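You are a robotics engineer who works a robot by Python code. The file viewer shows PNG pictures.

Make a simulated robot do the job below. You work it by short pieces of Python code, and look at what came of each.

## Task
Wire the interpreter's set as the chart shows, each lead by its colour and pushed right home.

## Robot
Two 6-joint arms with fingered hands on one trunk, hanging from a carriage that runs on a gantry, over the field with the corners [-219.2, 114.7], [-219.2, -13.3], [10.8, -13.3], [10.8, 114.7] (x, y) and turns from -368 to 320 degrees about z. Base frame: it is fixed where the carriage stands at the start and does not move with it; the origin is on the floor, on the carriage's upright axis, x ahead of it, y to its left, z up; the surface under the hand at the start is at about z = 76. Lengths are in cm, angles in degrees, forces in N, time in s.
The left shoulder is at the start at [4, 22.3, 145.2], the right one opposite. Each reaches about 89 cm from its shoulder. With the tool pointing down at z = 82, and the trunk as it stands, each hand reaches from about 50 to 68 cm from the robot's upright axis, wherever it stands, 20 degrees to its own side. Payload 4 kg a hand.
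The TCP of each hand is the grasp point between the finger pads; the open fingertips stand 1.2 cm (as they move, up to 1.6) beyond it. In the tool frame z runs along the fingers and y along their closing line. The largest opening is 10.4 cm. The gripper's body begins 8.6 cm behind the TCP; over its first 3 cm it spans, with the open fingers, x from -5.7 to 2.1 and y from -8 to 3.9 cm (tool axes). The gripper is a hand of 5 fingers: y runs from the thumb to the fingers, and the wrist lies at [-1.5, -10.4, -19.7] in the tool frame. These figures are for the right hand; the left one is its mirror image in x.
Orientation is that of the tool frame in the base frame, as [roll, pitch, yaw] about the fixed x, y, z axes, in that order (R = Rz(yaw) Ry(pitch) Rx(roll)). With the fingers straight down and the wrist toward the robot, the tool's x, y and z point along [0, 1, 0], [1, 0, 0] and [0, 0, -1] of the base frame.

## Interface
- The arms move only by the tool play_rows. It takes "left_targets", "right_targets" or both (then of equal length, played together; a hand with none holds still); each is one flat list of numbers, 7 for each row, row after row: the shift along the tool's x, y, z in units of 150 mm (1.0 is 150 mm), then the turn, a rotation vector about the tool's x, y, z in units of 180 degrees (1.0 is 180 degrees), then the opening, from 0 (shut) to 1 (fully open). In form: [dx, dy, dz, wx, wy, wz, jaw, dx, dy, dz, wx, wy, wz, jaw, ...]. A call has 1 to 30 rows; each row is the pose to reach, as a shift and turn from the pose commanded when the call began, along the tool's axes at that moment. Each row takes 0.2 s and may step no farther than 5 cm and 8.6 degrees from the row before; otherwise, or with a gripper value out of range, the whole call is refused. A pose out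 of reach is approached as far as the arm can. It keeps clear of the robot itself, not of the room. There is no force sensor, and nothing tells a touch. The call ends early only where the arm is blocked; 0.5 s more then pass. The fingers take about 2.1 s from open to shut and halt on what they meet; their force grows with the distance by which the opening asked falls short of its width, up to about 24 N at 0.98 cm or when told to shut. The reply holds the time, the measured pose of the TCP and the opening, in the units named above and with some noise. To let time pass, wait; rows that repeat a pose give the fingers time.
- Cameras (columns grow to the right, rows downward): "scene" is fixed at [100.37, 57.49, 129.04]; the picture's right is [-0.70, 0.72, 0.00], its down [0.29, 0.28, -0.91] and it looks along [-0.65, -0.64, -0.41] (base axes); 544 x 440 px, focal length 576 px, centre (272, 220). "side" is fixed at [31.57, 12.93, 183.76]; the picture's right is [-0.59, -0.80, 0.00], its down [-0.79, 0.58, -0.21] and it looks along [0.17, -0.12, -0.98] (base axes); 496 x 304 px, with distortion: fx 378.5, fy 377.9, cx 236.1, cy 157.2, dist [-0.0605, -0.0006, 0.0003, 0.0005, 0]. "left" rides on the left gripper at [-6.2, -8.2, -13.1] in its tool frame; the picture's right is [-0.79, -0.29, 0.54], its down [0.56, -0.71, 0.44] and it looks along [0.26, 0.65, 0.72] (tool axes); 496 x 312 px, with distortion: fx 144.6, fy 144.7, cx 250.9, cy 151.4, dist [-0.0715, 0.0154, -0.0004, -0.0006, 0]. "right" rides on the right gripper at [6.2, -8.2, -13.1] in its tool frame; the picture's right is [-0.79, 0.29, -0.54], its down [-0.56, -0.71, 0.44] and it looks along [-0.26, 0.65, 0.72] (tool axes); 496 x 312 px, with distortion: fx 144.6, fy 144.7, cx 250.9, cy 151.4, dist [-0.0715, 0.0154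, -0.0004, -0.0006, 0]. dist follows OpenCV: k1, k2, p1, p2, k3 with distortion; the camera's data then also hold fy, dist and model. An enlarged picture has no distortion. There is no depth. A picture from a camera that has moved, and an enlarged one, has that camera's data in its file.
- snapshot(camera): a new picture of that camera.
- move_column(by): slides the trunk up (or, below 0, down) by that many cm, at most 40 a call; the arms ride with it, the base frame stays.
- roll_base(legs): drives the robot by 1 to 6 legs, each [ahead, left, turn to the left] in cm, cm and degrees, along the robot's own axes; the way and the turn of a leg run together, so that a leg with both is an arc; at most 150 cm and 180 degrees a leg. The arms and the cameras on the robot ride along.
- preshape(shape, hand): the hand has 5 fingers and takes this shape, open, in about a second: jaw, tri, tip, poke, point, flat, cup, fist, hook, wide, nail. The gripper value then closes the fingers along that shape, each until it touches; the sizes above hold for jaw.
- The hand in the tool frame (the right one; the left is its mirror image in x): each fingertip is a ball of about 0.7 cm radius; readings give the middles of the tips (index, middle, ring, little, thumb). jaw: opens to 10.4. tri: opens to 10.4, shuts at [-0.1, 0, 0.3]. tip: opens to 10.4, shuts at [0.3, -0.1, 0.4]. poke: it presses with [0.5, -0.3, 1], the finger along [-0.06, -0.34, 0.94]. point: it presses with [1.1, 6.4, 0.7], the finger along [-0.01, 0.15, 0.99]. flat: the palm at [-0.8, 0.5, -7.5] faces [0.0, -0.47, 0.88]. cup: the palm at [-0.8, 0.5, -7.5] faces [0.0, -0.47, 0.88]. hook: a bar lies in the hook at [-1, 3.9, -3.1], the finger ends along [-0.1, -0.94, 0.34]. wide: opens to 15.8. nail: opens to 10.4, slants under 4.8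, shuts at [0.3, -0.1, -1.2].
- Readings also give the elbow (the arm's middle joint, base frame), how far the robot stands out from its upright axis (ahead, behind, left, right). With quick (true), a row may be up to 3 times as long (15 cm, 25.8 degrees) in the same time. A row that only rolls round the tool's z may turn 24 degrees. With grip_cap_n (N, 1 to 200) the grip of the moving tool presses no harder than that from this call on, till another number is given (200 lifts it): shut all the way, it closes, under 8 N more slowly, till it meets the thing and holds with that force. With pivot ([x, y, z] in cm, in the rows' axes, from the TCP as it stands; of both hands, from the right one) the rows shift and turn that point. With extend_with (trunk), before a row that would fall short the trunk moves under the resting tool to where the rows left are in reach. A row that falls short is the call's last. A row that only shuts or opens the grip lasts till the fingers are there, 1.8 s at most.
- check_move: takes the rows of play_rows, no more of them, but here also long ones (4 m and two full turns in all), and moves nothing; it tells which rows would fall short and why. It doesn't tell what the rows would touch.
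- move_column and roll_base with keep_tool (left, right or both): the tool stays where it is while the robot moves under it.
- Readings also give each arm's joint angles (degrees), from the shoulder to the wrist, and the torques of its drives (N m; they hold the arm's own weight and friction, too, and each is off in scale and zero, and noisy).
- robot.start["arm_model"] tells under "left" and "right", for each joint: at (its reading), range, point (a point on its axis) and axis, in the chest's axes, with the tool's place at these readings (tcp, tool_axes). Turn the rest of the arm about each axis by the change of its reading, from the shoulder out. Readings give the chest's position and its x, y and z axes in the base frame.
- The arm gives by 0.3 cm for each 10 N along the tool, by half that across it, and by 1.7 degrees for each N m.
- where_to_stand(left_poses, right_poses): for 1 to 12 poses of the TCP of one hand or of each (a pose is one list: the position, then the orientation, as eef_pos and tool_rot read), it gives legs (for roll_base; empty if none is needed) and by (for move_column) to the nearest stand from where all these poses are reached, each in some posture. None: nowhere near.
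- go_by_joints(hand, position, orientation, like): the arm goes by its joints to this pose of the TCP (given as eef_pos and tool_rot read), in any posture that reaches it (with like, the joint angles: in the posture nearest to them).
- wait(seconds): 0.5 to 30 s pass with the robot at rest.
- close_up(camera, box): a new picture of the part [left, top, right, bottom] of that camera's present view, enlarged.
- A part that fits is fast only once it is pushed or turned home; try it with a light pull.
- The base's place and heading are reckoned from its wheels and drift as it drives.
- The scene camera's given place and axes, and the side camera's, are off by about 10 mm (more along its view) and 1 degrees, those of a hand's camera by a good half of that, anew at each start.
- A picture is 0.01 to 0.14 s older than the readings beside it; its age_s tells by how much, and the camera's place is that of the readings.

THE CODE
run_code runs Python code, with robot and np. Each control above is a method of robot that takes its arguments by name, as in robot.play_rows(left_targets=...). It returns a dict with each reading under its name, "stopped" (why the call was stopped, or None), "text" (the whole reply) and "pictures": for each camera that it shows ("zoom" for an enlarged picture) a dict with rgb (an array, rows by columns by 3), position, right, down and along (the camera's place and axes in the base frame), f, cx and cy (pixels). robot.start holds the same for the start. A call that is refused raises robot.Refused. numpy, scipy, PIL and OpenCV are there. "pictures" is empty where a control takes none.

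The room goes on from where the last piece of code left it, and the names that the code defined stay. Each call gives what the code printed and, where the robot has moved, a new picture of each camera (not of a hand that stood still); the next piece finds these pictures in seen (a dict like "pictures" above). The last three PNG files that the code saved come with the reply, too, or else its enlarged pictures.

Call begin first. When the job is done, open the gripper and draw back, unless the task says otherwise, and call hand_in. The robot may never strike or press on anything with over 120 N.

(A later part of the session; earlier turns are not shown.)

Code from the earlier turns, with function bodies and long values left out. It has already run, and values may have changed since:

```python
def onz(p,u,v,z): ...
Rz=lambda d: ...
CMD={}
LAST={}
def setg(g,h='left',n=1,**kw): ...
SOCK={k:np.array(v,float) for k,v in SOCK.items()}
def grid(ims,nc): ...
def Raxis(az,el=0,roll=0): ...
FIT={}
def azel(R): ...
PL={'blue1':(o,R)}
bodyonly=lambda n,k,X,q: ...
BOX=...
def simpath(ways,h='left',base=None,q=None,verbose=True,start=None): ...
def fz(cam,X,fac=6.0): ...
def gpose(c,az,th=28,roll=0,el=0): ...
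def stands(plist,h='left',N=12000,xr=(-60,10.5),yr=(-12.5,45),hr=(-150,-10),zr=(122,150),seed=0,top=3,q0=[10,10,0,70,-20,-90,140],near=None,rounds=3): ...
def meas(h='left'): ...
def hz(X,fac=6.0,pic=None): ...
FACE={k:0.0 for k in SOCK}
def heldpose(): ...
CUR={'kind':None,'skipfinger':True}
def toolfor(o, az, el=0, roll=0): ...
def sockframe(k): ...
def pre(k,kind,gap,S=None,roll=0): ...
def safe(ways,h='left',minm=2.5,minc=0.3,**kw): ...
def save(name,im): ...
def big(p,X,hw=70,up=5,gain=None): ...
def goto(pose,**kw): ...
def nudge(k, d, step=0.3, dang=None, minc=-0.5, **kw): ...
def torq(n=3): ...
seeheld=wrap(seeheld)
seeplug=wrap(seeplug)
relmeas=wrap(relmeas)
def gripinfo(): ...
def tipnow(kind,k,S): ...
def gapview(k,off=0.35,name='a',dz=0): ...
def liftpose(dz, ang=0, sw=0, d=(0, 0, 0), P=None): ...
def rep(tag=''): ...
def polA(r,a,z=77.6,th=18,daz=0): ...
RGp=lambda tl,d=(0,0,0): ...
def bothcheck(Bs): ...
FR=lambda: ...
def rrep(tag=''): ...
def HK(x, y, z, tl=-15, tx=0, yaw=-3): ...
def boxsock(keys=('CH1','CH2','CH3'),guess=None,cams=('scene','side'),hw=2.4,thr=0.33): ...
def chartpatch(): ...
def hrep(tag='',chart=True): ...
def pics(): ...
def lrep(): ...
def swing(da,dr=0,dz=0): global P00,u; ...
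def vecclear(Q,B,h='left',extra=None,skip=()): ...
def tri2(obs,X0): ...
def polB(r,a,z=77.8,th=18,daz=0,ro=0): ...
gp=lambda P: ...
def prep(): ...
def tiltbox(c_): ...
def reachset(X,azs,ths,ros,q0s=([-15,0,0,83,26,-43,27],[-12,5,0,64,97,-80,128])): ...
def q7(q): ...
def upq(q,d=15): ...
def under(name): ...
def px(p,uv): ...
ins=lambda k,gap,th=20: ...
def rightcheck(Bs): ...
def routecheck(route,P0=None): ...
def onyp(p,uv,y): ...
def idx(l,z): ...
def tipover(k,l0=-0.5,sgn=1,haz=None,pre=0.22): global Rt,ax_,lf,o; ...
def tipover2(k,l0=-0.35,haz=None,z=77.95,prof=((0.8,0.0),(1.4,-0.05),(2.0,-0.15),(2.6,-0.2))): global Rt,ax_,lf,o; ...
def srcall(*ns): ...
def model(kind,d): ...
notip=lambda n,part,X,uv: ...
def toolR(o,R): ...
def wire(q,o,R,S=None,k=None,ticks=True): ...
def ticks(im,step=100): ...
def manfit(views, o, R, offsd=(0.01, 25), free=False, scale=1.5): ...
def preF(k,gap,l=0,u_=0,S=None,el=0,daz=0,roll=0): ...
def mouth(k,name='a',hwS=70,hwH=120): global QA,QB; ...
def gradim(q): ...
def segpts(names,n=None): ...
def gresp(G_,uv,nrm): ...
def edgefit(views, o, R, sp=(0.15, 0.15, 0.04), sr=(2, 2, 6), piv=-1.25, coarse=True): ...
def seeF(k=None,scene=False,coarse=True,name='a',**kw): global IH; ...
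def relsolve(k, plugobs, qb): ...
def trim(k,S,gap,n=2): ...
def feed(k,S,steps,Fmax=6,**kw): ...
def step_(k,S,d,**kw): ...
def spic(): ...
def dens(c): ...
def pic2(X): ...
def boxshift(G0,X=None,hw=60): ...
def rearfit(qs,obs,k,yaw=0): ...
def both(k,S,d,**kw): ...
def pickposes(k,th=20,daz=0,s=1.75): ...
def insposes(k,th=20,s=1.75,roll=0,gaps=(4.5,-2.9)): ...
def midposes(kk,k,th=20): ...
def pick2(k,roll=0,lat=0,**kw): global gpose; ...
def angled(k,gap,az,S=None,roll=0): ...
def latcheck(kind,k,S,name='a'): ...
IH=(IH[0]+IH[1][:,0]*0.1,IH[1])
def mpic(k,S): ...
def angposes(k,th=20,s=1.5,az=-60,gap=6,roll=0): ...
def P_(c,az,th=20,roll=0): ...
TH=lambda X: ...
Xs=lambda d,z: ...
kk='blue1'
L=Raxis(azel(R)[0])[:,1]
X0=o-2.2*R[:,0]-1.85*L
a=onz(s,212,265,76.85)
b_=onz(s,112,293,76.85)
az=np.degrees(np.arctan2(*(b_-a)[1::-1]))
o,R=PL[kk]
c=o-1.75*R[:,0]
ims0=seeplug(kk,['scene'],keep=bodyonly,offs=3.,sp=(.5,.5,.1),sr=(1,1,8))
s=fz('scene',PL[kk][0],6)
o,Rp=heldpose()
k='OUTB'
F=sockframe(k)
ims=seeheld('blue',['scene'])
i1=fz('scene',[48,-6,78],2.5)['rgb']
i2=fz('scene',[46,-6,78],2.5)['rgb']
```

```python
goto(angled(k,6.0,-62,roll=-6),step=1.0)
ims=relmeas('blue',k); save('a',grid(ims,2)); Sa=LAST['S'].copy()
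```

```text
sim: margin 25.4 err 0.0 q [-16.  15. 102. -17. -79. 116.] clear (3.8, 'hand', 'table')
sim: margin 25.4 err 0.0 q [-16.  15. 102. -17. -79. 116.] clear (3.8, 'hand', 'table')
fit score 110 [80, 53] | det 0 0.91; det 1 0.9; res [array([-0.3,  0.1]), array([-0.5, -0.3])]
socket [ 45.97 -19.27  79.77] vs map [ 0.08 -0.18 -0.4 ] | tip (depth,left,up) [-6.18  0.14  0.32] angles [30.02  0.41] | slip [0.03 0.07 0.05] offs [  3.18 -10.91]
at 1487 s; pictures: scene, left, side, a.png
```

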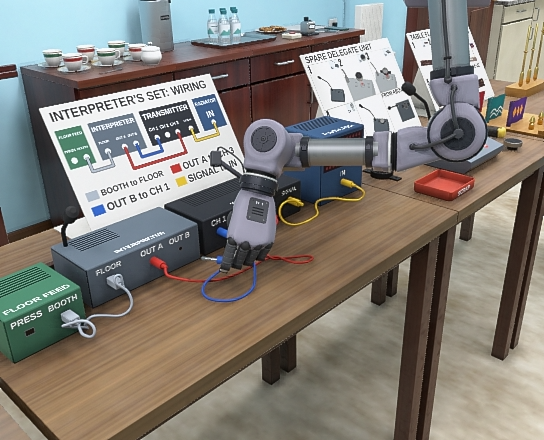

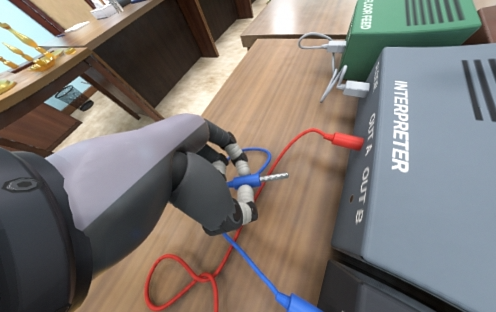

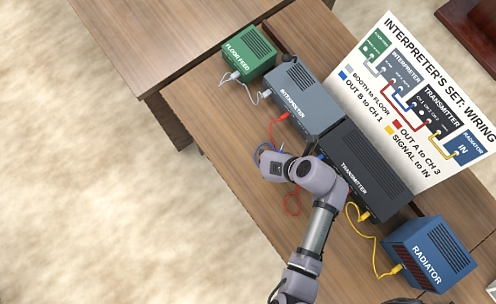

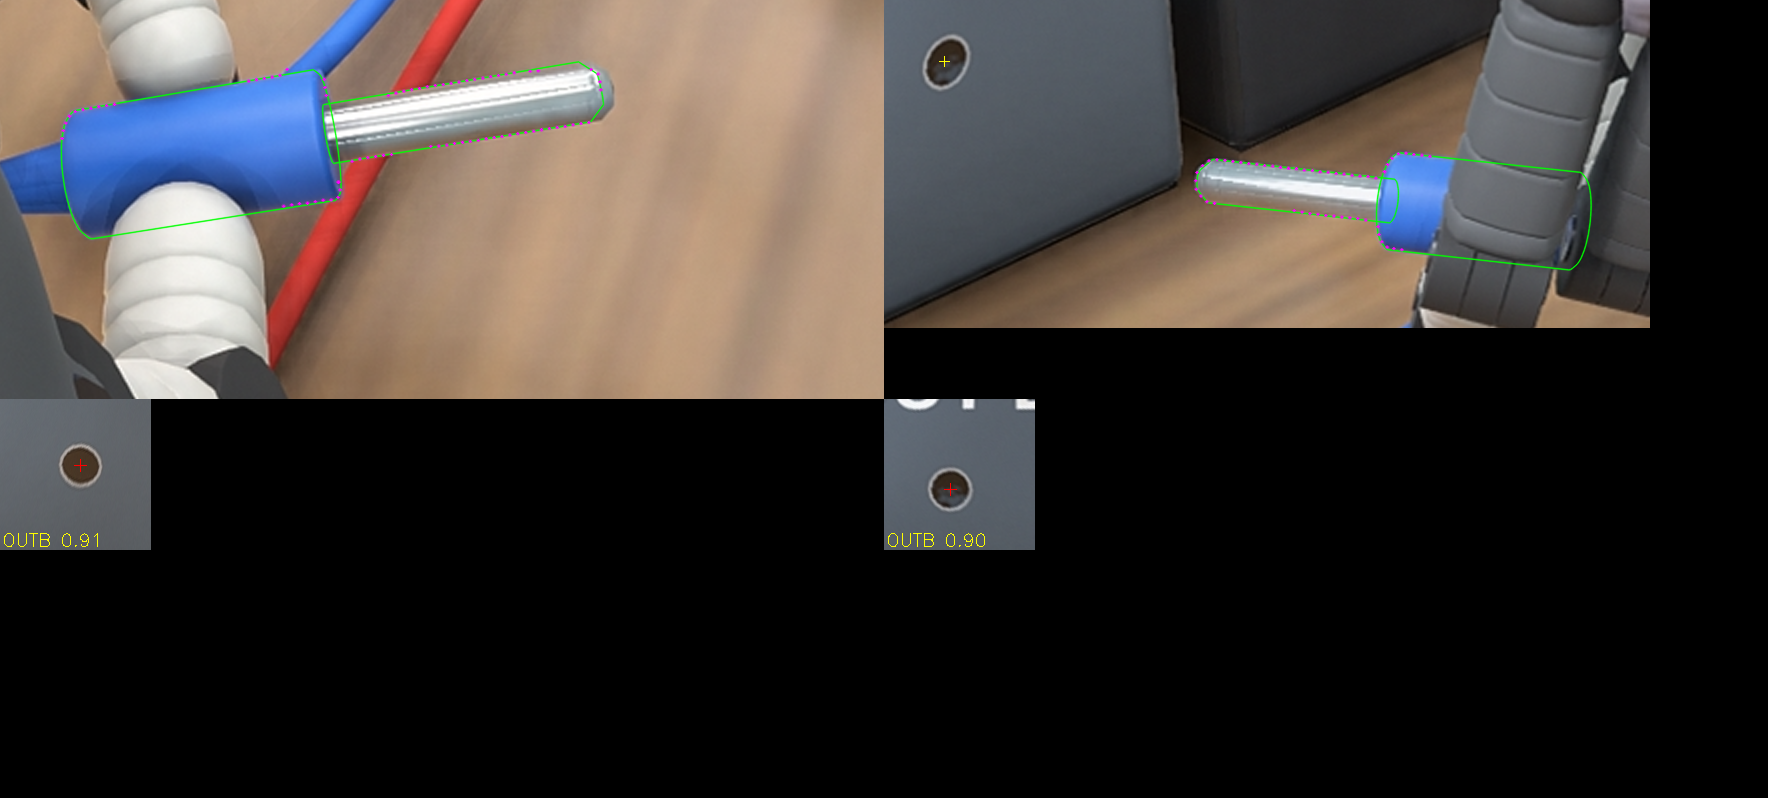

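```python
setg(0,n=3,grip_cap_n=17); ims=relmeas('blue',k); Sb=LAST['S'].copy(); S1=(Sa+Sb)/2; print(S1, 'lag',meas()[0]-CMD['left'][0])
simpath([pre(k,'blue',4.0,S1,roll=-6),pre(k,'blue',-2.9,S1,roll=-6)])
safe([pre(k,'blue',3.8,S1+[0,0,0.07],roll=-6)],step=1,astep=4); d=latcheck('blue',k,S1); print('lag',meas()[0]-CMD['left'][0])
```

```text
fit score 103 [76, 52] | det 0 0.88; det 1 0.93; res [array([-0.7,  0.4]), array([-1.5, -0.7])]
socket [ 45.95 -19.26  79.78] vs map [ 0.06 -0.17 -0.38] | tip (depth,left,up) [-6.17  0.15  0.26] angles [30.17 -0.46] | slip [-0. -0.  0.] offs [  1.54 -10.57]
[ 45.96 -19.27  79.78] lag [ 0.03 -0.06 -0.14]
sim: margin 25.3 err 0.0 q [ -7.  15.  95.  -8. -65.  85.] clear (0.4, 'thumb', 'interp')
sim: margin 26.8 err 0.0 q [-18.  25. 101.  -2. -61.  91.] clear (3.4, 'hand', 'table')
fit score 66 [90] | held [ 45.82 -12.42  79.72] (-94.3, 0.7) change [-0.08 -0.12 -0.09] in tool [-1.64 -0.67 -0.45] [-0.88 -0.32  0.35] sd [0.01 0.01 0.03 0.   0.88 0.43] offs []
tip vs S [-3.96 -0.36 -0.02] azel (-94.3, 0.7) | det 0.89 socket at tip height vs tip [3.88 0.4  0.  ] ray slope [-0.35 -0.34  1.  ]
lag [-0.01  0.07 -0.06]
at 1490 s; pictures: scene, left, side, a.png
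```

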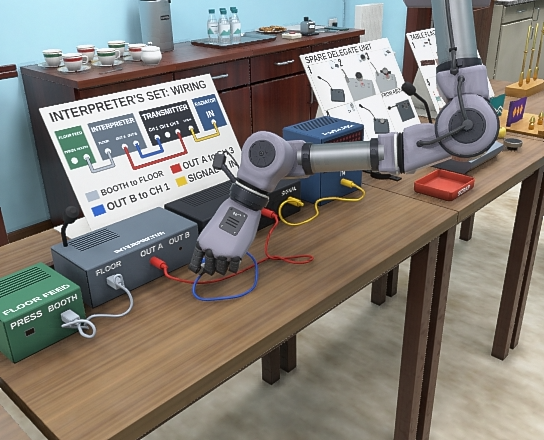

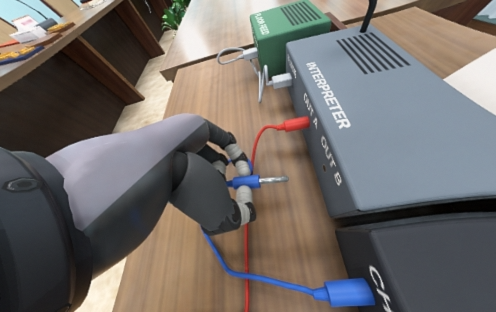

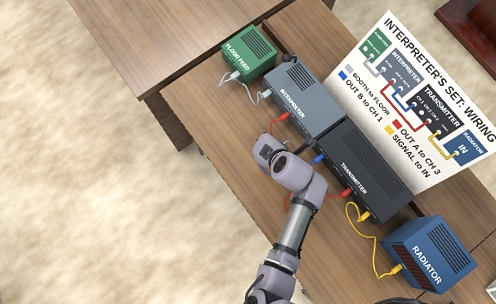

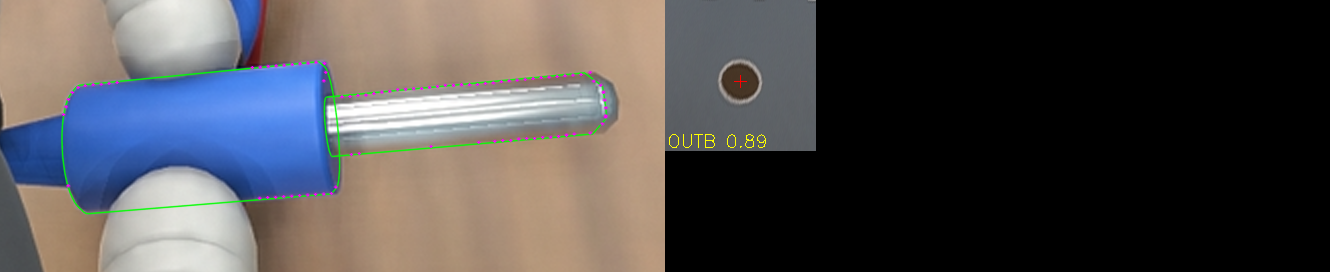

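```python
def resquare(kind,k,S,d,adv):
    F=sockframe(k); o,Rp=heldpose(); az,el=azel(Rp); tip=o+2.9*Rp[:,0]
    p,R=CMD['left']; D=Rz(-90+FACE[k]-az); p1=meas()[0]
    safe([(p+(tip+D@(p1-tip)-p1)+F@np.array([adv,d[1],(S[2]-tip[2])*0.5]),D@R)],step=0.3,astep=1.5,minc=-0.5)
    return latcheck(kind,k,S)
d=resquare('blue',k,S1,d,0.9); d=resquare('blue',k,S1,d,0.9); print('lag',meas()[0]-CMD['left'][0])
```

```text
sim: margin 32.0 err 0.0 q [-16.  22. 100.  -5. -64.  94.] clear (3.4, 'hand', 'table')
fit score 86 [98] | held [ 46.05 -13.25  79.76] (-90.1, 0.9) change [-0.    0.01 -0.02] in tool [-1.63 -0.66 -0.42] [-0.88 -0.32  0.35] sd [0.01 0.01 0.03 0.   0.85 0.41] offs []
tip vs S [-3.11  0.09  0.03] azel (-90.1, 0.9) | det 0.86 socket at tip height vs tip [ 2.96 -0.03  0.  ] ray slope [-0.26 -0.31  1.  ]
sim: margin 30.6 err 0.0 q [-14.  21. 100.  -6. -65.  93.] clear (3.4, 'hand', 'table')
fit score 76 [89] | held [ 46.02 -14.23  79.67] (-90.4, 0.5) change [-0.05  0.   -0.02] in tool [-1.58 -0.64 -0.43] [-0.88 -0.32  0.35] sd [0.01 0.02 0.04 0.   0.92 0.44] offs []
tip vs S [-2.14  0.05 -0.09] azel (-90.4, 0.5) | det 0.77 socket at tip height vs tip [2.06 0.04 0.  ] ray slope [-0.2  -0.32  1.  ]
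lag [ 0.05 -0.   -0.06]
at 1492 s; pictures: scene, left, side, a.png
```

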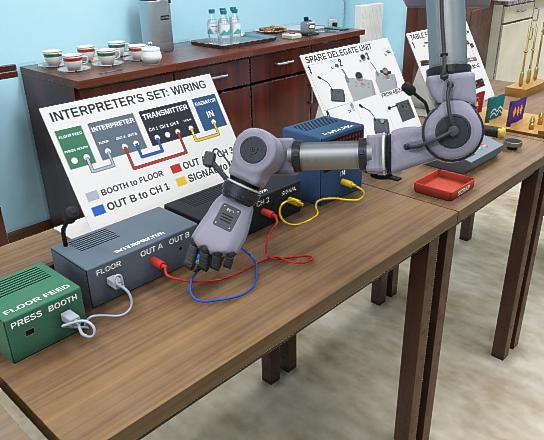

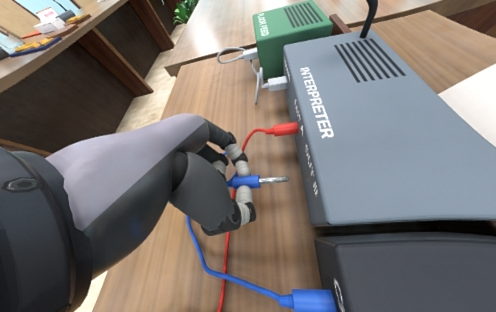

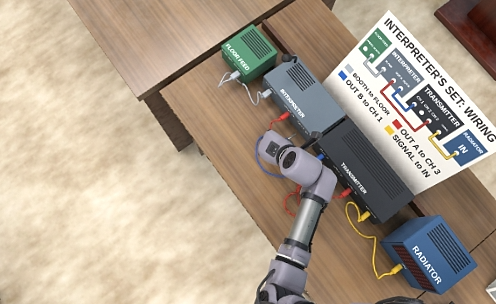

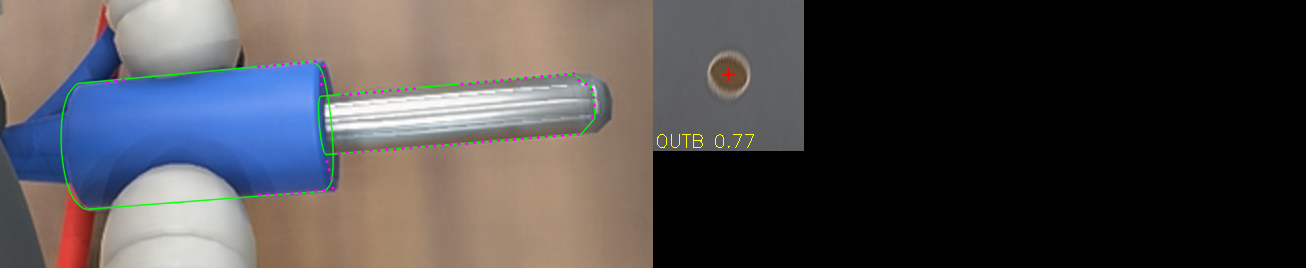

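```python
IH=(IH[0]+IH[1][:,0]*0.06,IH[1])
nudge(k,[1.45,0.02,0.05],step=0.3); CUR['kind']='blue'
X=S1-F[:,0]*0.4; i1=big(hz(X,6),X,100,3.5,0.6)['rgb']; i2=big(fz('scene',X,6),X,70,5,0.6)['rgb']; save('a',grid([i1,i2],2)); print(tipnow('blue',k,S1))
```

```text
sim: margin 28.6 err 0.0 q [-12.  19.  98.  -8. -66.  92.] clear (3.4, 'hand', 'table')
(array([-0.68,  0.14,  0.13]), (-90.2, 0.5))
at 1493 s; pictures: scene, left, side, a.png
```

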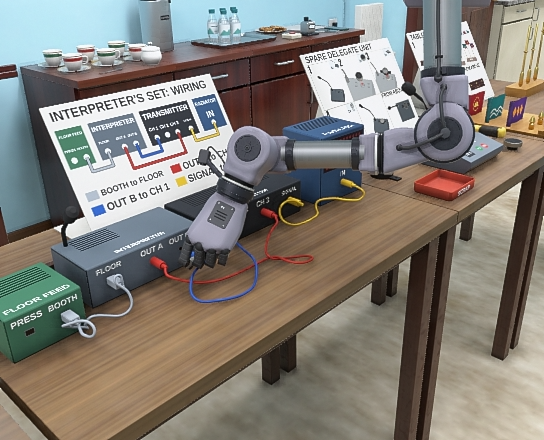

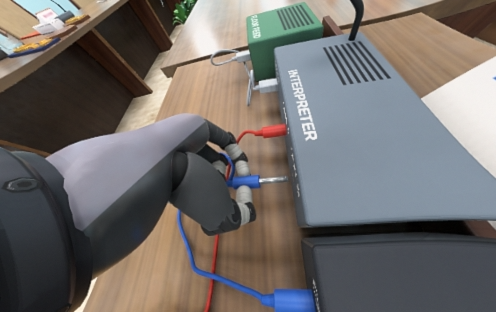

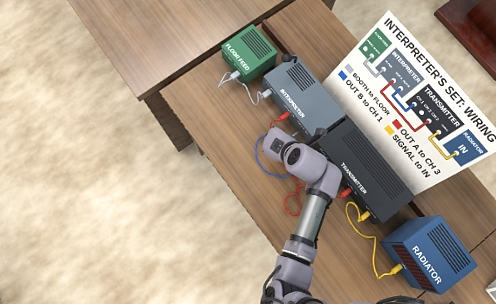

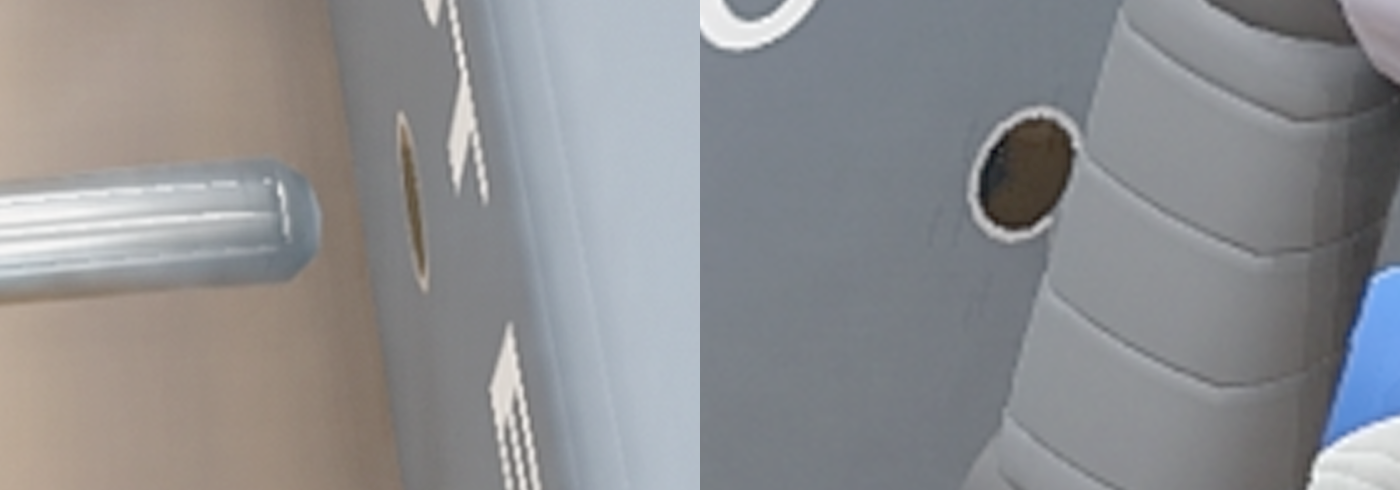

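```python
T0=torq(1); ims=[]
step_(k,S1,[0.25,0.04,0.01]); feed(k,S1,[.25,.25,.25,.3,.3],Fmax=7); save('a',grid(ims,3))
```

```text
[0.25, 0.04, 0.01] tip [-0.39  0.16 -0.1 ] lag [-0.    0.1  -0.14] F [ 1.5 -0.8 -0. ] [-0.71, 0.75, -1.23] [-0.04, -1.49, -1.28]
tip [-0.08  0.23 -0.02] lag [ 0.06  0.16 -0.06] F [ 3.1  1.  -2.7] [-0.71, 0.75, -1.23] [-0.04, -1.49, -1.28]
tip [ 0.08  0.15 -0.12] lag [-0.04  0.08 -0.17] F [ 2.2 -1.1 -0.2] [-0.71, 0.75, -1.23] [0.11, -1.51, -1.31]
tip [0.37 0.09 0.05] lag [0.01 0.03 0.  ] F [ 2.9  0.3 -1. ] [-0.71, 0.75, -1.23] [0.11, -1.51, -1.31]
tip [0.69 0.18 0.01] lag [ 0.02  0.12 -0.03] F [ 2.6 -2.3  0.1] [-0.71, 0.75, -1.23] [0.11, -1.51, -1.31]
tip [ 0.85  0.12 -0.15] lag [-0.12  0.06 -0.18] F [ 4.  -2.6  0.2] [-0.71, 0.75, -1.23] [0.14, -1.35, -1.31]
at 1499 s; pictures: scene, left, side, a.png
```

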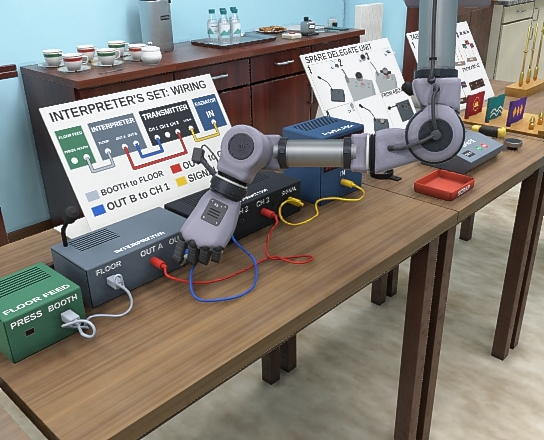

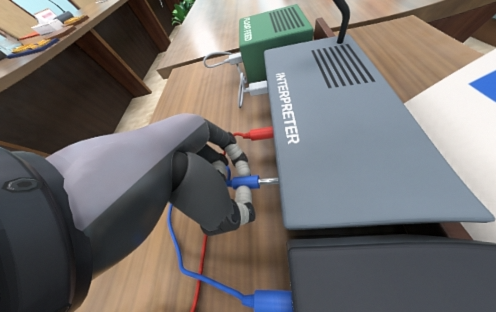

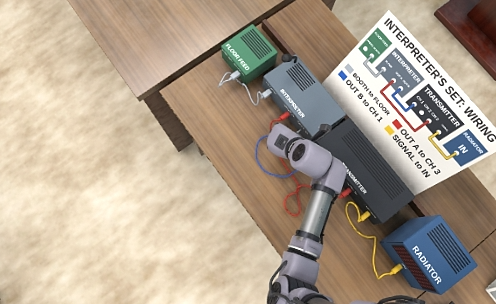

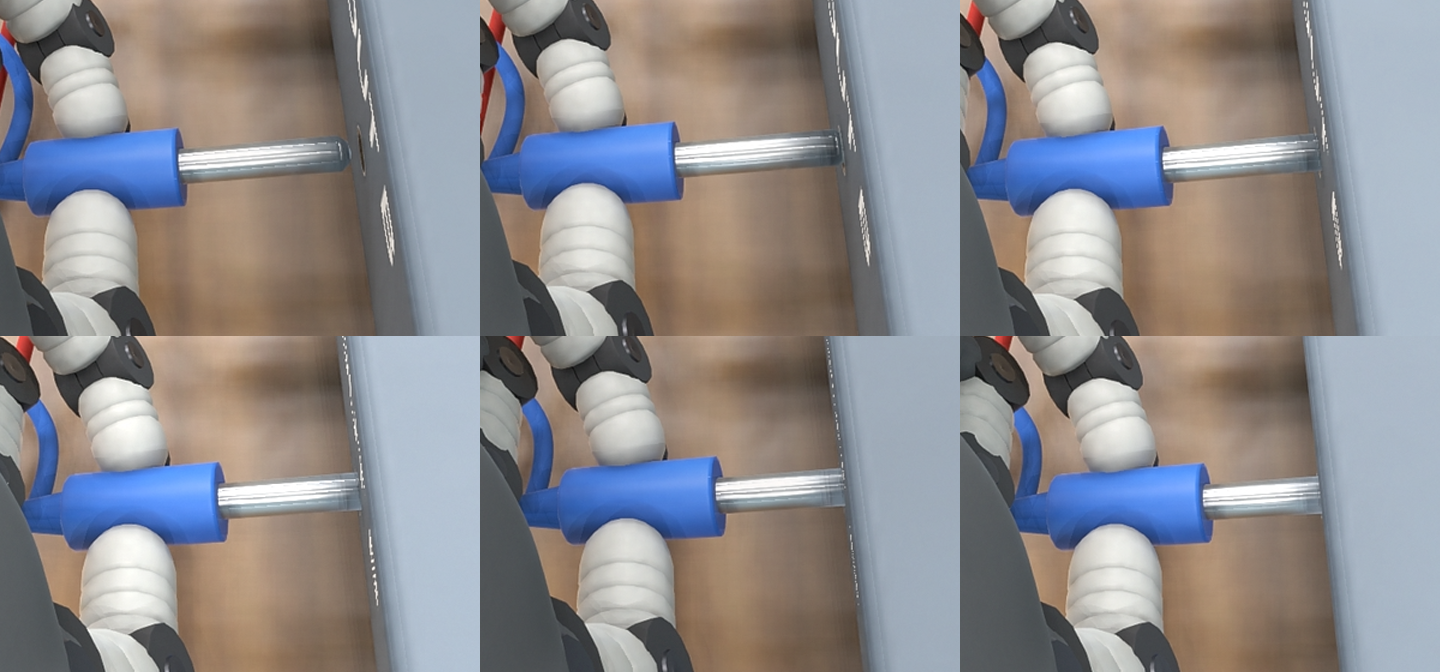

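```python
ims=[]
feed(k,S1,[.3,.3,.3],Fmax=12,grip_cap_n=22); feed(k,S1,[.25,.25,.25,.2,.2],Fmax=19,grip_cap_n=30); save('a',grid(ims,4)); save('b',hz(SOCK['OUTA']+[-2,2,0],3)['rgb'])
```

```text
tip [ 0.93  0.37 -0.01] lag [-0.34  0.3  -0.04] F [ 7.8 -0.9 -1.8] [-0.69, 0.69, -1.12] [0.21, -1.33, -1.34]
tip [1.09 0.06 0.03] lag [-0.48 -0.02 -0.01] F [11.1 -1.6 -3.1] [-0.69, 0.69, -1.12] [0.21, -1.33, -1.34]
tip [1.69 0.03 0.02] lag [-0.18 -0.05 -0.02] F [ 9.3 -1.2 -3.6] [-0.69, 0.69, -1.12] [0.21, -1.33, -1.34]
tip [ 1.66  0.08 -0.05] lag [-0.46  0.02 -0.08] F [13.5  0.6 -5.2] [-0.69, 0.69, -1.12] [0.13, -1.24, -1.43]
tip [ 1.6   0.17 -0.06] lag [-0.77  0.09 -0.08] F [16.2  1.7 -6.6] [-0.69, 0.69, -1.12] [0.13, -1.24, -1.43]
tip [1.85 0.07 0.  ] lag [-0.78  0.   -0.02] F [18.5  0.7 -7.1] [-0.69, 0.69, -1.12] [0.22, -1.28, -1.37]
tip [ 1.87  0.28 -0.1 ] lag [-0.95  0.2  -0.12] F [21.7  1.1 -7.5] [-0.69, 0.69, -1.12] [0.22, -1.28, -1.37]
at 1505 s; pictures: scene, left, side, a.png, b.png
```

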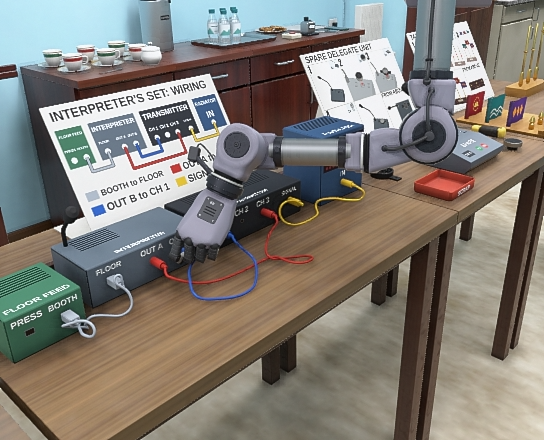

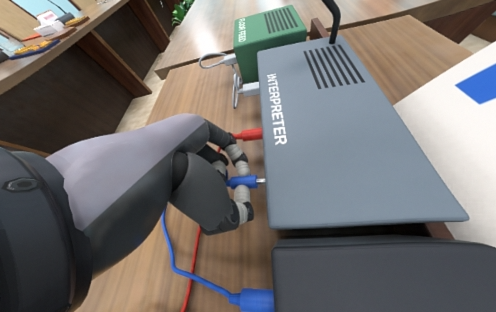

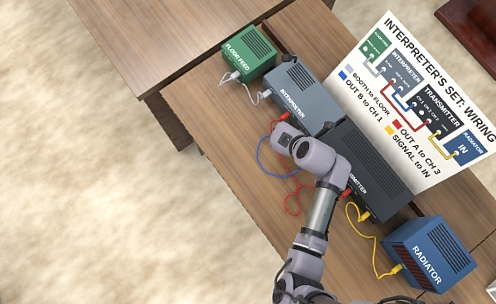

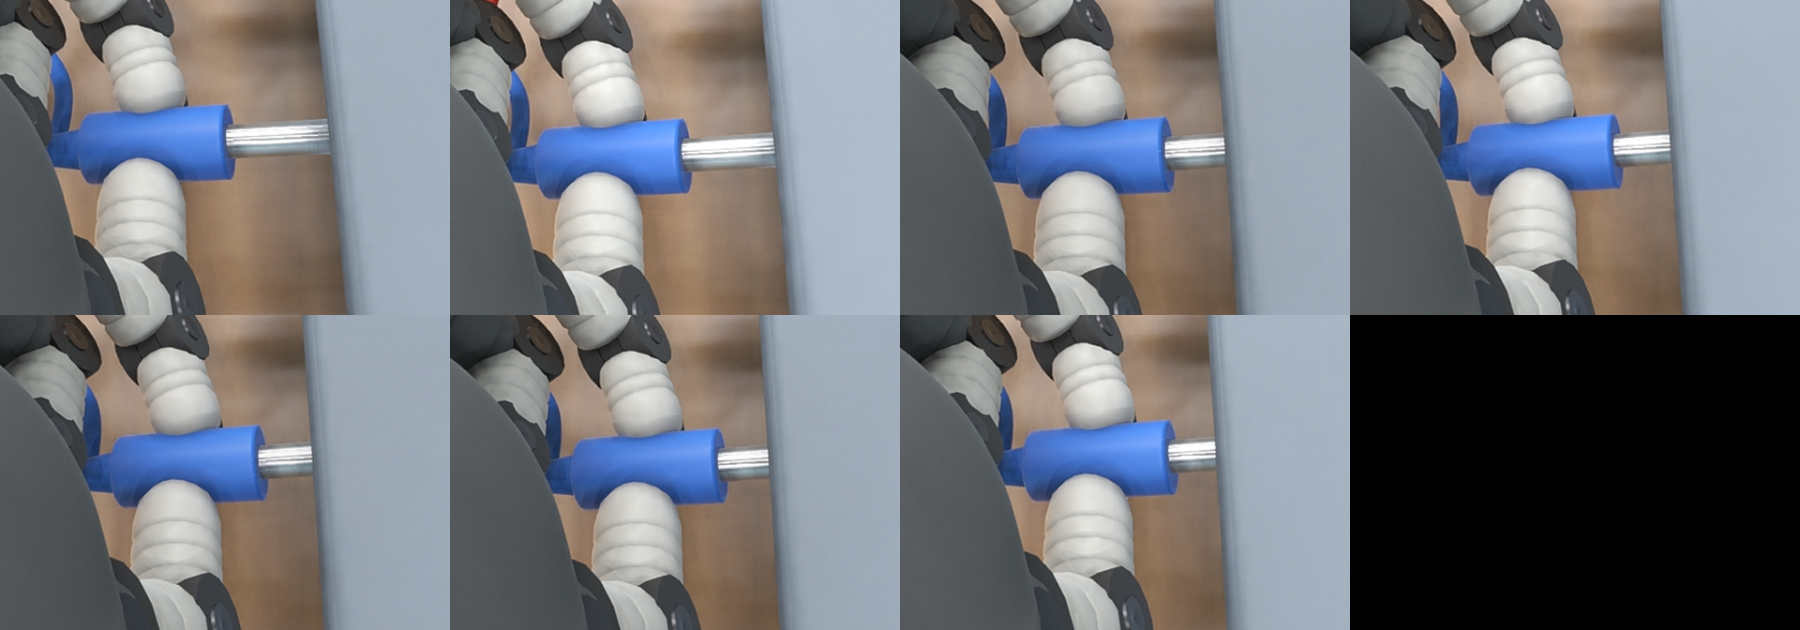

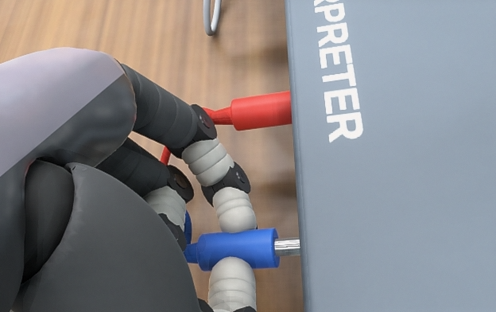

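```python
ims=[]
for dd in ([-0.1,-0.08,0.0],[0,0,0.08],[0,-0.06,0.0],[0,0,0.06]):
    f=step_(k,S1,dd)
    if tipnow('blue',k,S1)[0][0]>2.1: break
save('a',grid(ims,4))
```

```text
[-0.1, -0.08, 0.0] tip [ 1.97  0.07 -0.09] lag [-0.75  0.08 -0.11] F [19.1 -0.2 -6. ] [-0.69, 0.69, -1.12] [0.22, -1.28, -1.37]
[0, 0, 0.08] tip [2.08 0.12 0.05] lag [-0.65  0.12 -0.05] F [15.8 -1.8 -2.3] [-0.69, 0.69, -1.12] [0.22, -1.28, -1.37]
[0, -0.06, 0.0] tip [2.07 0.08 0.03] lag [-0.65  0.14 -0.07] F [14.6 -2.6 -3.6] [-0.69, 0.69, -1.12] [0.1, -1.3, -1.41]
[0, 0, 0.06] tip [2.17 0.02 0.13] lag [-0.55  0.09 -0.04] F [13.2 -2.  -1.5] [-0.69, 0.69, -1.12] [0.03, -1.31, -1.26]
at 1507 s; pictures: scene, left, side, a.png
```

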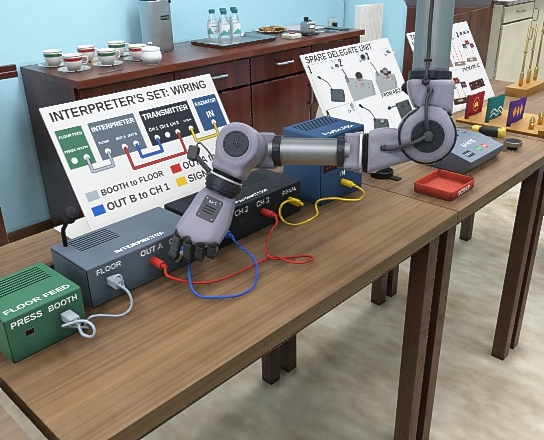

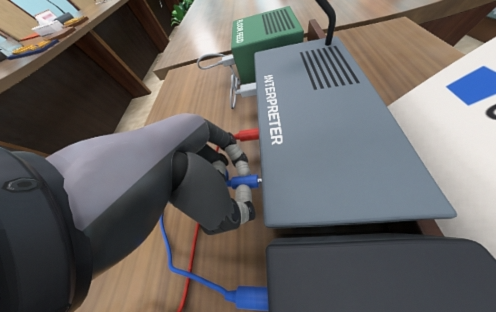

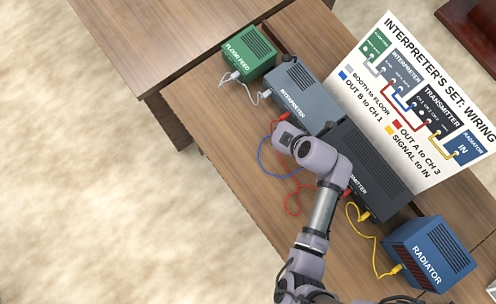

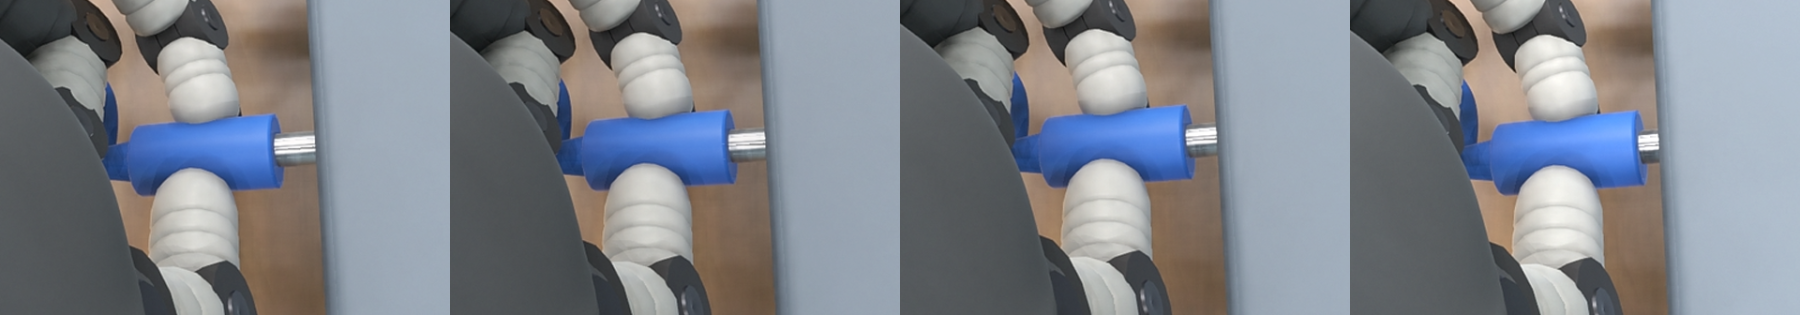

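```python
ims=[]
feed(k,S1,[.2,.2,.2,.2,.2,.15,.15],Fmax=19.5); save('a',grid(ims,4)); save('b',hz(SOCK['OUTA']+[-2,2,0],3)['rgb'])
```

```text
tip [ 2.46 -0.07  0.09] lag [-0.46  0.   -0.09] F [14.3 -0.5 -3.9] [-0.69, 0.69, -1.12] [0.03, -1.31, -1.26]
tip [ 2.63 -0.1   0.05] lag [-0.49 -0.03 -0.11] F [14.1 -1.  -2.4] [-0.69, 0.69, -1.12] [0.03, -1.31, -1.26]
tip [ 2.86 -0.07  0.17] lag [-0.45  0.01 -0.  ] F [14.9 -0.2 -3.8] [-0.69, 0.69, -1.12] [0.03, -1.31, -1.26]
tip [ 3.09 -0.08  0.12] lag [-0.43 -0.   -0.04] F [16.   0.5 -3.3] [-0.69, 0.69, -1.12] [0.03, -1.31, -1.26]
tip [ 3.12 -0.08  0.12] lag [-0.6  -0.01 -0.04] F [18.4 -1.9 -2.9] [-0.69, 0.69, -1.12] [0.03, -1.31, -1.26]
tip [3.07 0.05 0.07] lag [-0.8   0.12 -0.09] F [20.5  0.4 -5.3] [-0.69, 0.69, -1.12] [0.03, -1.31, -1.26]
at 1510 s; pictures: scene, left, side, a.png, b.png
```

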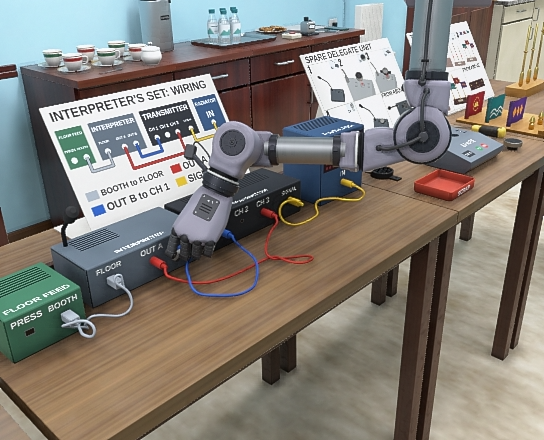

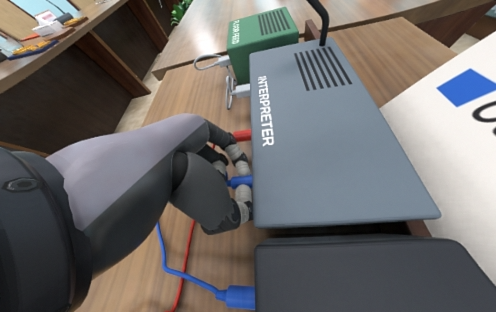

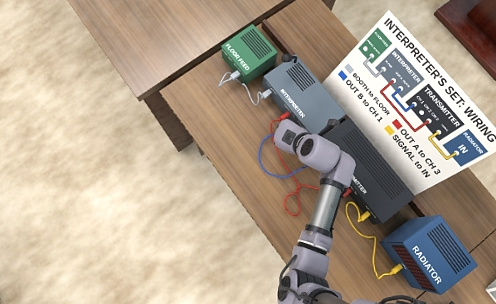

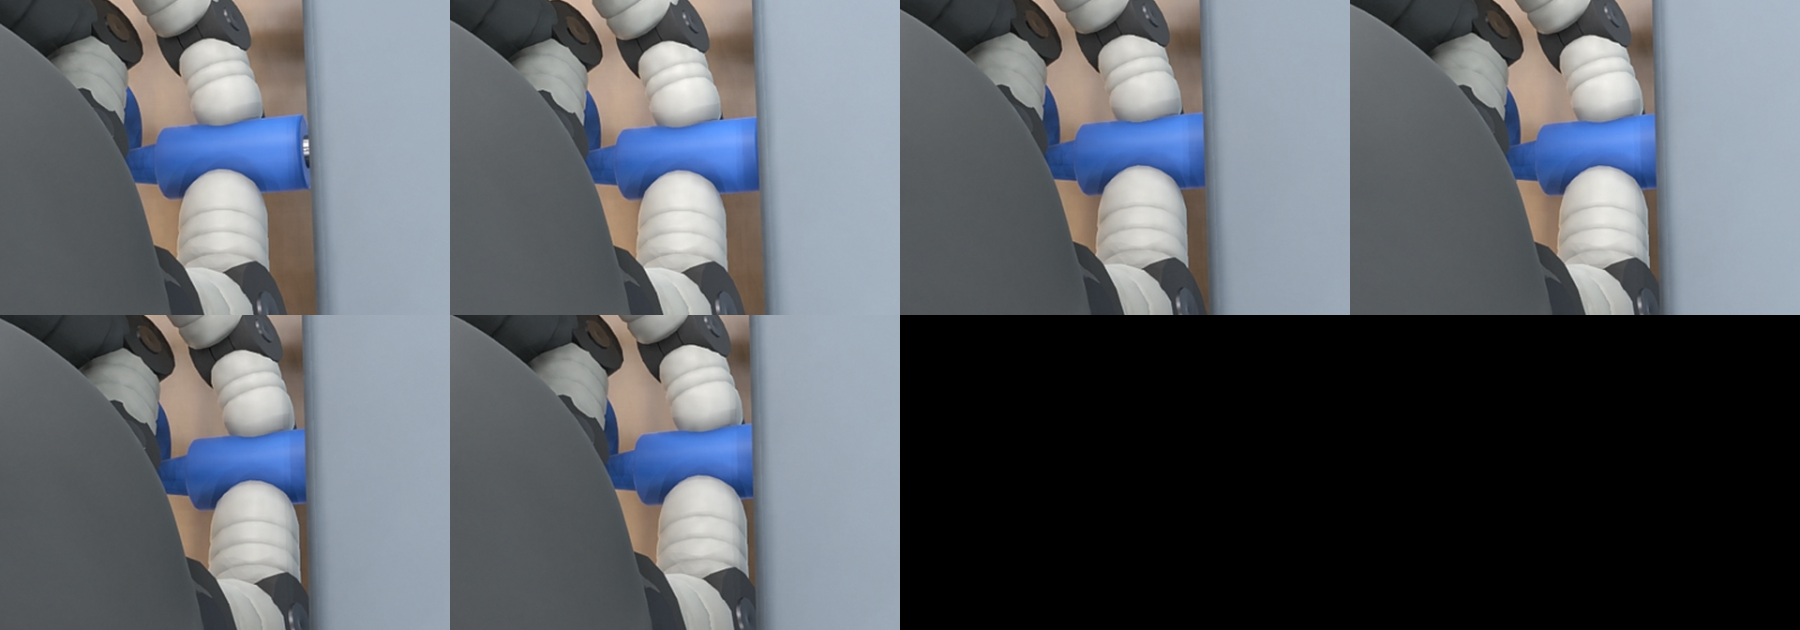

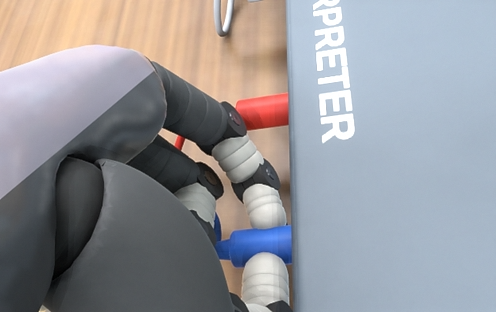

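```python
ims=[]
step_(k,S1,[-0.55,0.05,-0.03]); step_(k,S1,[-0.55,0.03,-0.03]); step_(k,S1,[0.2,0,0]); save('b',grid(ims,4))
setg(0.21,n=2,grip_cap_n=200)
nudge(k,[-0.6,0.2,2.4],step=0.6); nudge(k,[-2.0,0,1.2],step=0.8); gapview(k)
save('c',grid([big(hz(SOCK[k_]),SOCK[k_]+[0,0.5,0],90,3.3,0.7)['rgb'] for k_ in ('OUTA','FLOOR')],2))
```

```text
[-0.55, 0.05, -0.03] tip [3.01 0.04 0.07] lag [-0.3   0.06 -0.08] F [10.5 -0.1 -2.5] [-0.69, 0.69, -1.12] [0.03, -1.31, -1.26]
[-0.55, 0.03, -0.03] tip [ 2.89 -0.12  0.12] lag [ 0.13 -0.12 -0.01] F [ 2.6  1.9 -0.8] [-0.69, 0.69, -1.12] [-0.03, -1.41, -1.31]
[0.2, 0, 0] tip [2.82 0.01 0.08] lag [-0.15  0.   -0.03] F [ 5.2  1.9 -3. ] [-0.69, 0.69, -1.12] [-0.03, -1.41, -1.31]
sim: margin 26.3 err 0.0 q [ -7.  16. 100.  -9. -71.  89.] clear (1.3, 'thumb', 'interp')
sim: margin 30.0 err 0.0 q [-11.  20. 104.  -6. -73.  91.] clear (3.6, 'thumb', 'interp')
sim: margin 30.0 err 0.0 q [-11.  20. 104.  -6. -73.  91.] clear (3.6, 'thumb', 'interp')
cam off face 0.32891738155823896 dist 18.634890914435587
at 1518 s; pictures: scene, left, side, b.png, a.png, c.png
```

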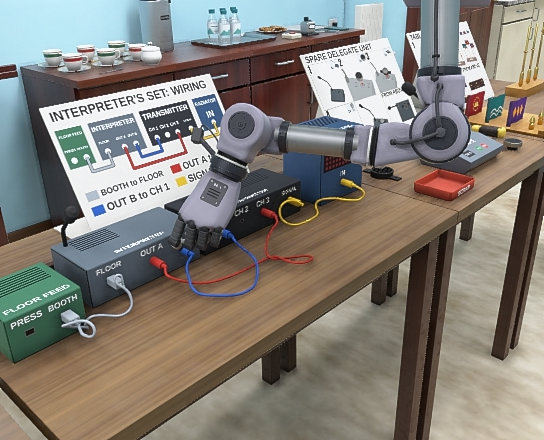

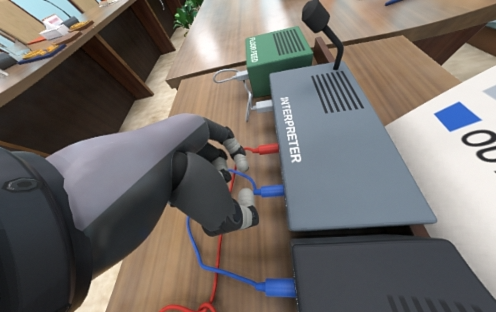

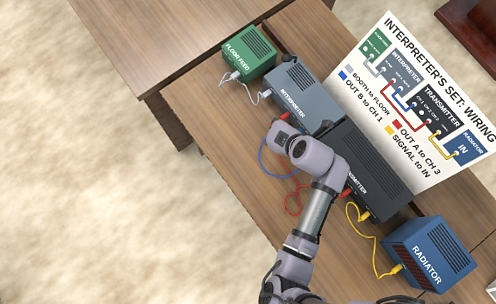

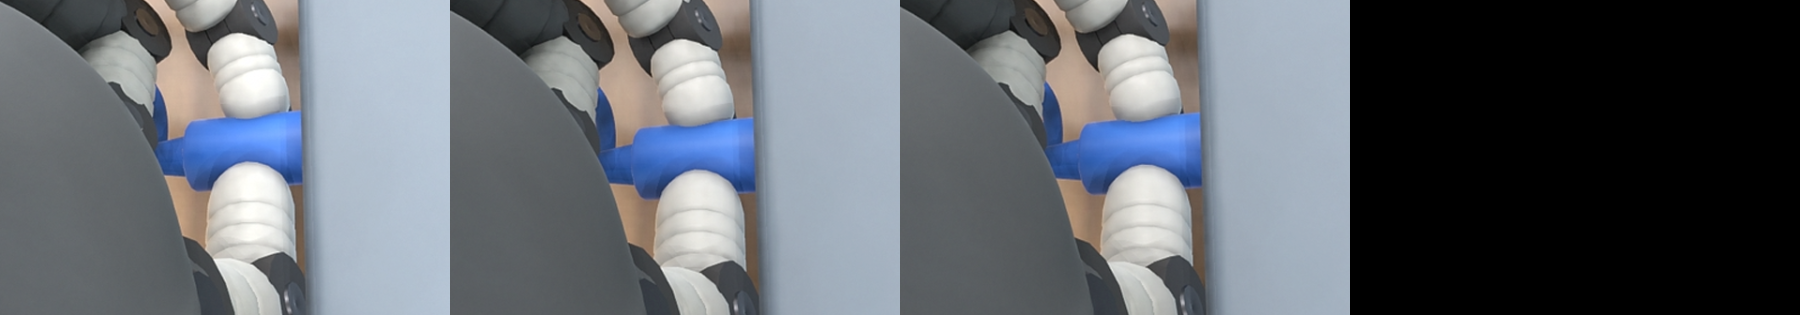

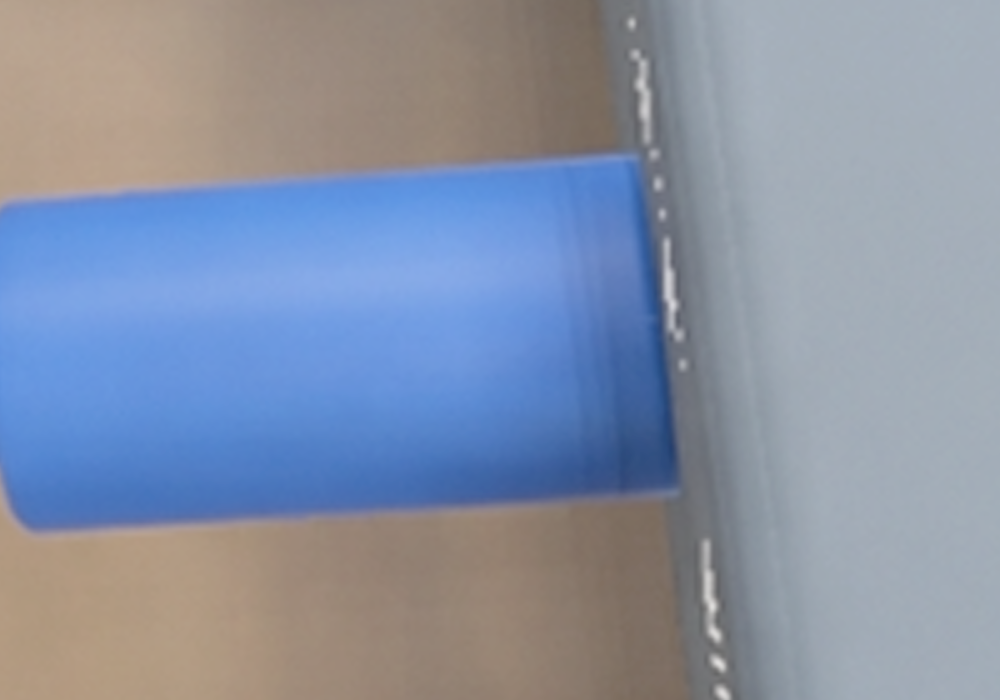

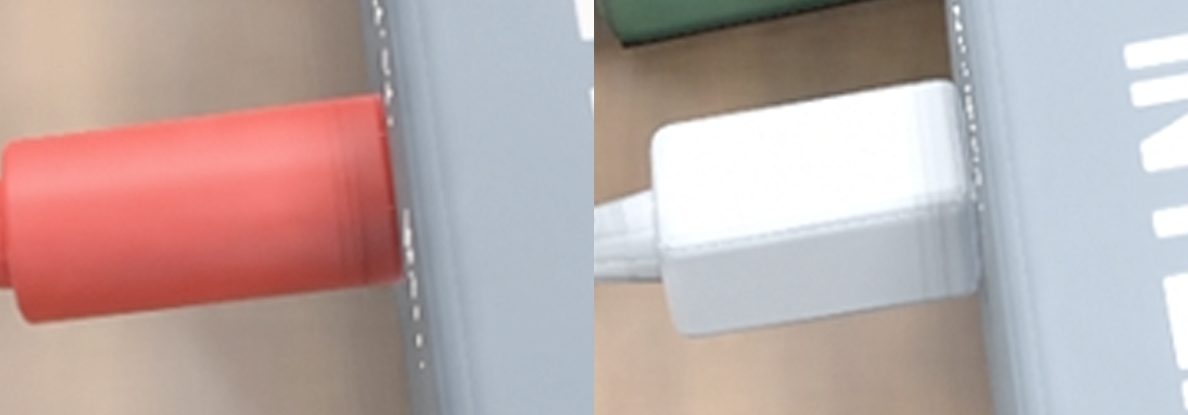

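```python
nudge(k,[-6,0,3],step=1.5,minc=1); setg(0.25,n=2,grip_cap_n=200)
print(SOCK['IN'],SOCK['SIG'],BOX['rad'])
def gripY(k,roll,back=0,up=0,s=1.6,th=20): 
    F=sockframe(k); return gpose(SOCK[k]-F[:,0]*(s+back)+[0,0,up],-90+FACE[k],th,roll)
for r_ in (-10,-20):
    print(r_); stands([gripY('SIG',r_,3,4),gripY('SIG',r_,0.8,0),gripY('IN',r_,3.8,3)],hr=(-140,-40),xr=(-50,10.5),yr=(-12.5,60),N=20000,top=3)
```

```text
sim: margin 29.1 err 0.0 q [-23.  35. 115.   3. -72. 102.] clear (5.8, 'thumb', 'interp')
[  0.73 -16.88  80.04] [ 16.43 -19.11  80.19] ([-6.5, -29, 70], [8.3, -16.8, 92.8])
-10
[  -7.   50. -131.  142.] score 21 mg 21 cl 5.3 [[-4, 30, 75, 5, -83, 151], [7, 11, 71, -15, -88, 150]]
[  -8.   49. -131.  143.] score 21 mg 21 cl 5.3 [[-4, 30, 73, 4, -80, 151], [6, 11, 69, -15, -85, 150]]
[  -2.   53. -134.  138.] score 21 mg 21 cl 5.3 [[1, 31, 76, 5, -90, 151], [14, 12, 69, -15, -93, 149]]
-20
[  -3.   54. -132.  138.] score 23 mg 23 cl 5.8 [[2, 34, 77, 15, -85, 149], [13, 14, 72, -5, -90, 148]]
[  -0.   56. -133.  137.] score 23 mg 23 cl 5.8 [[5, 33, 74, 15, -86, 149], [17, 14, 68, -5, -90, 148]]
[   1.   57. -133.  136.] score 23 mg 24 cl 5.8 [[7, 33, 75, 15, -88, 148], [19, 14, 68, -5, -91, 148]]
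at 1520 s; pictures: scene, left, side
```

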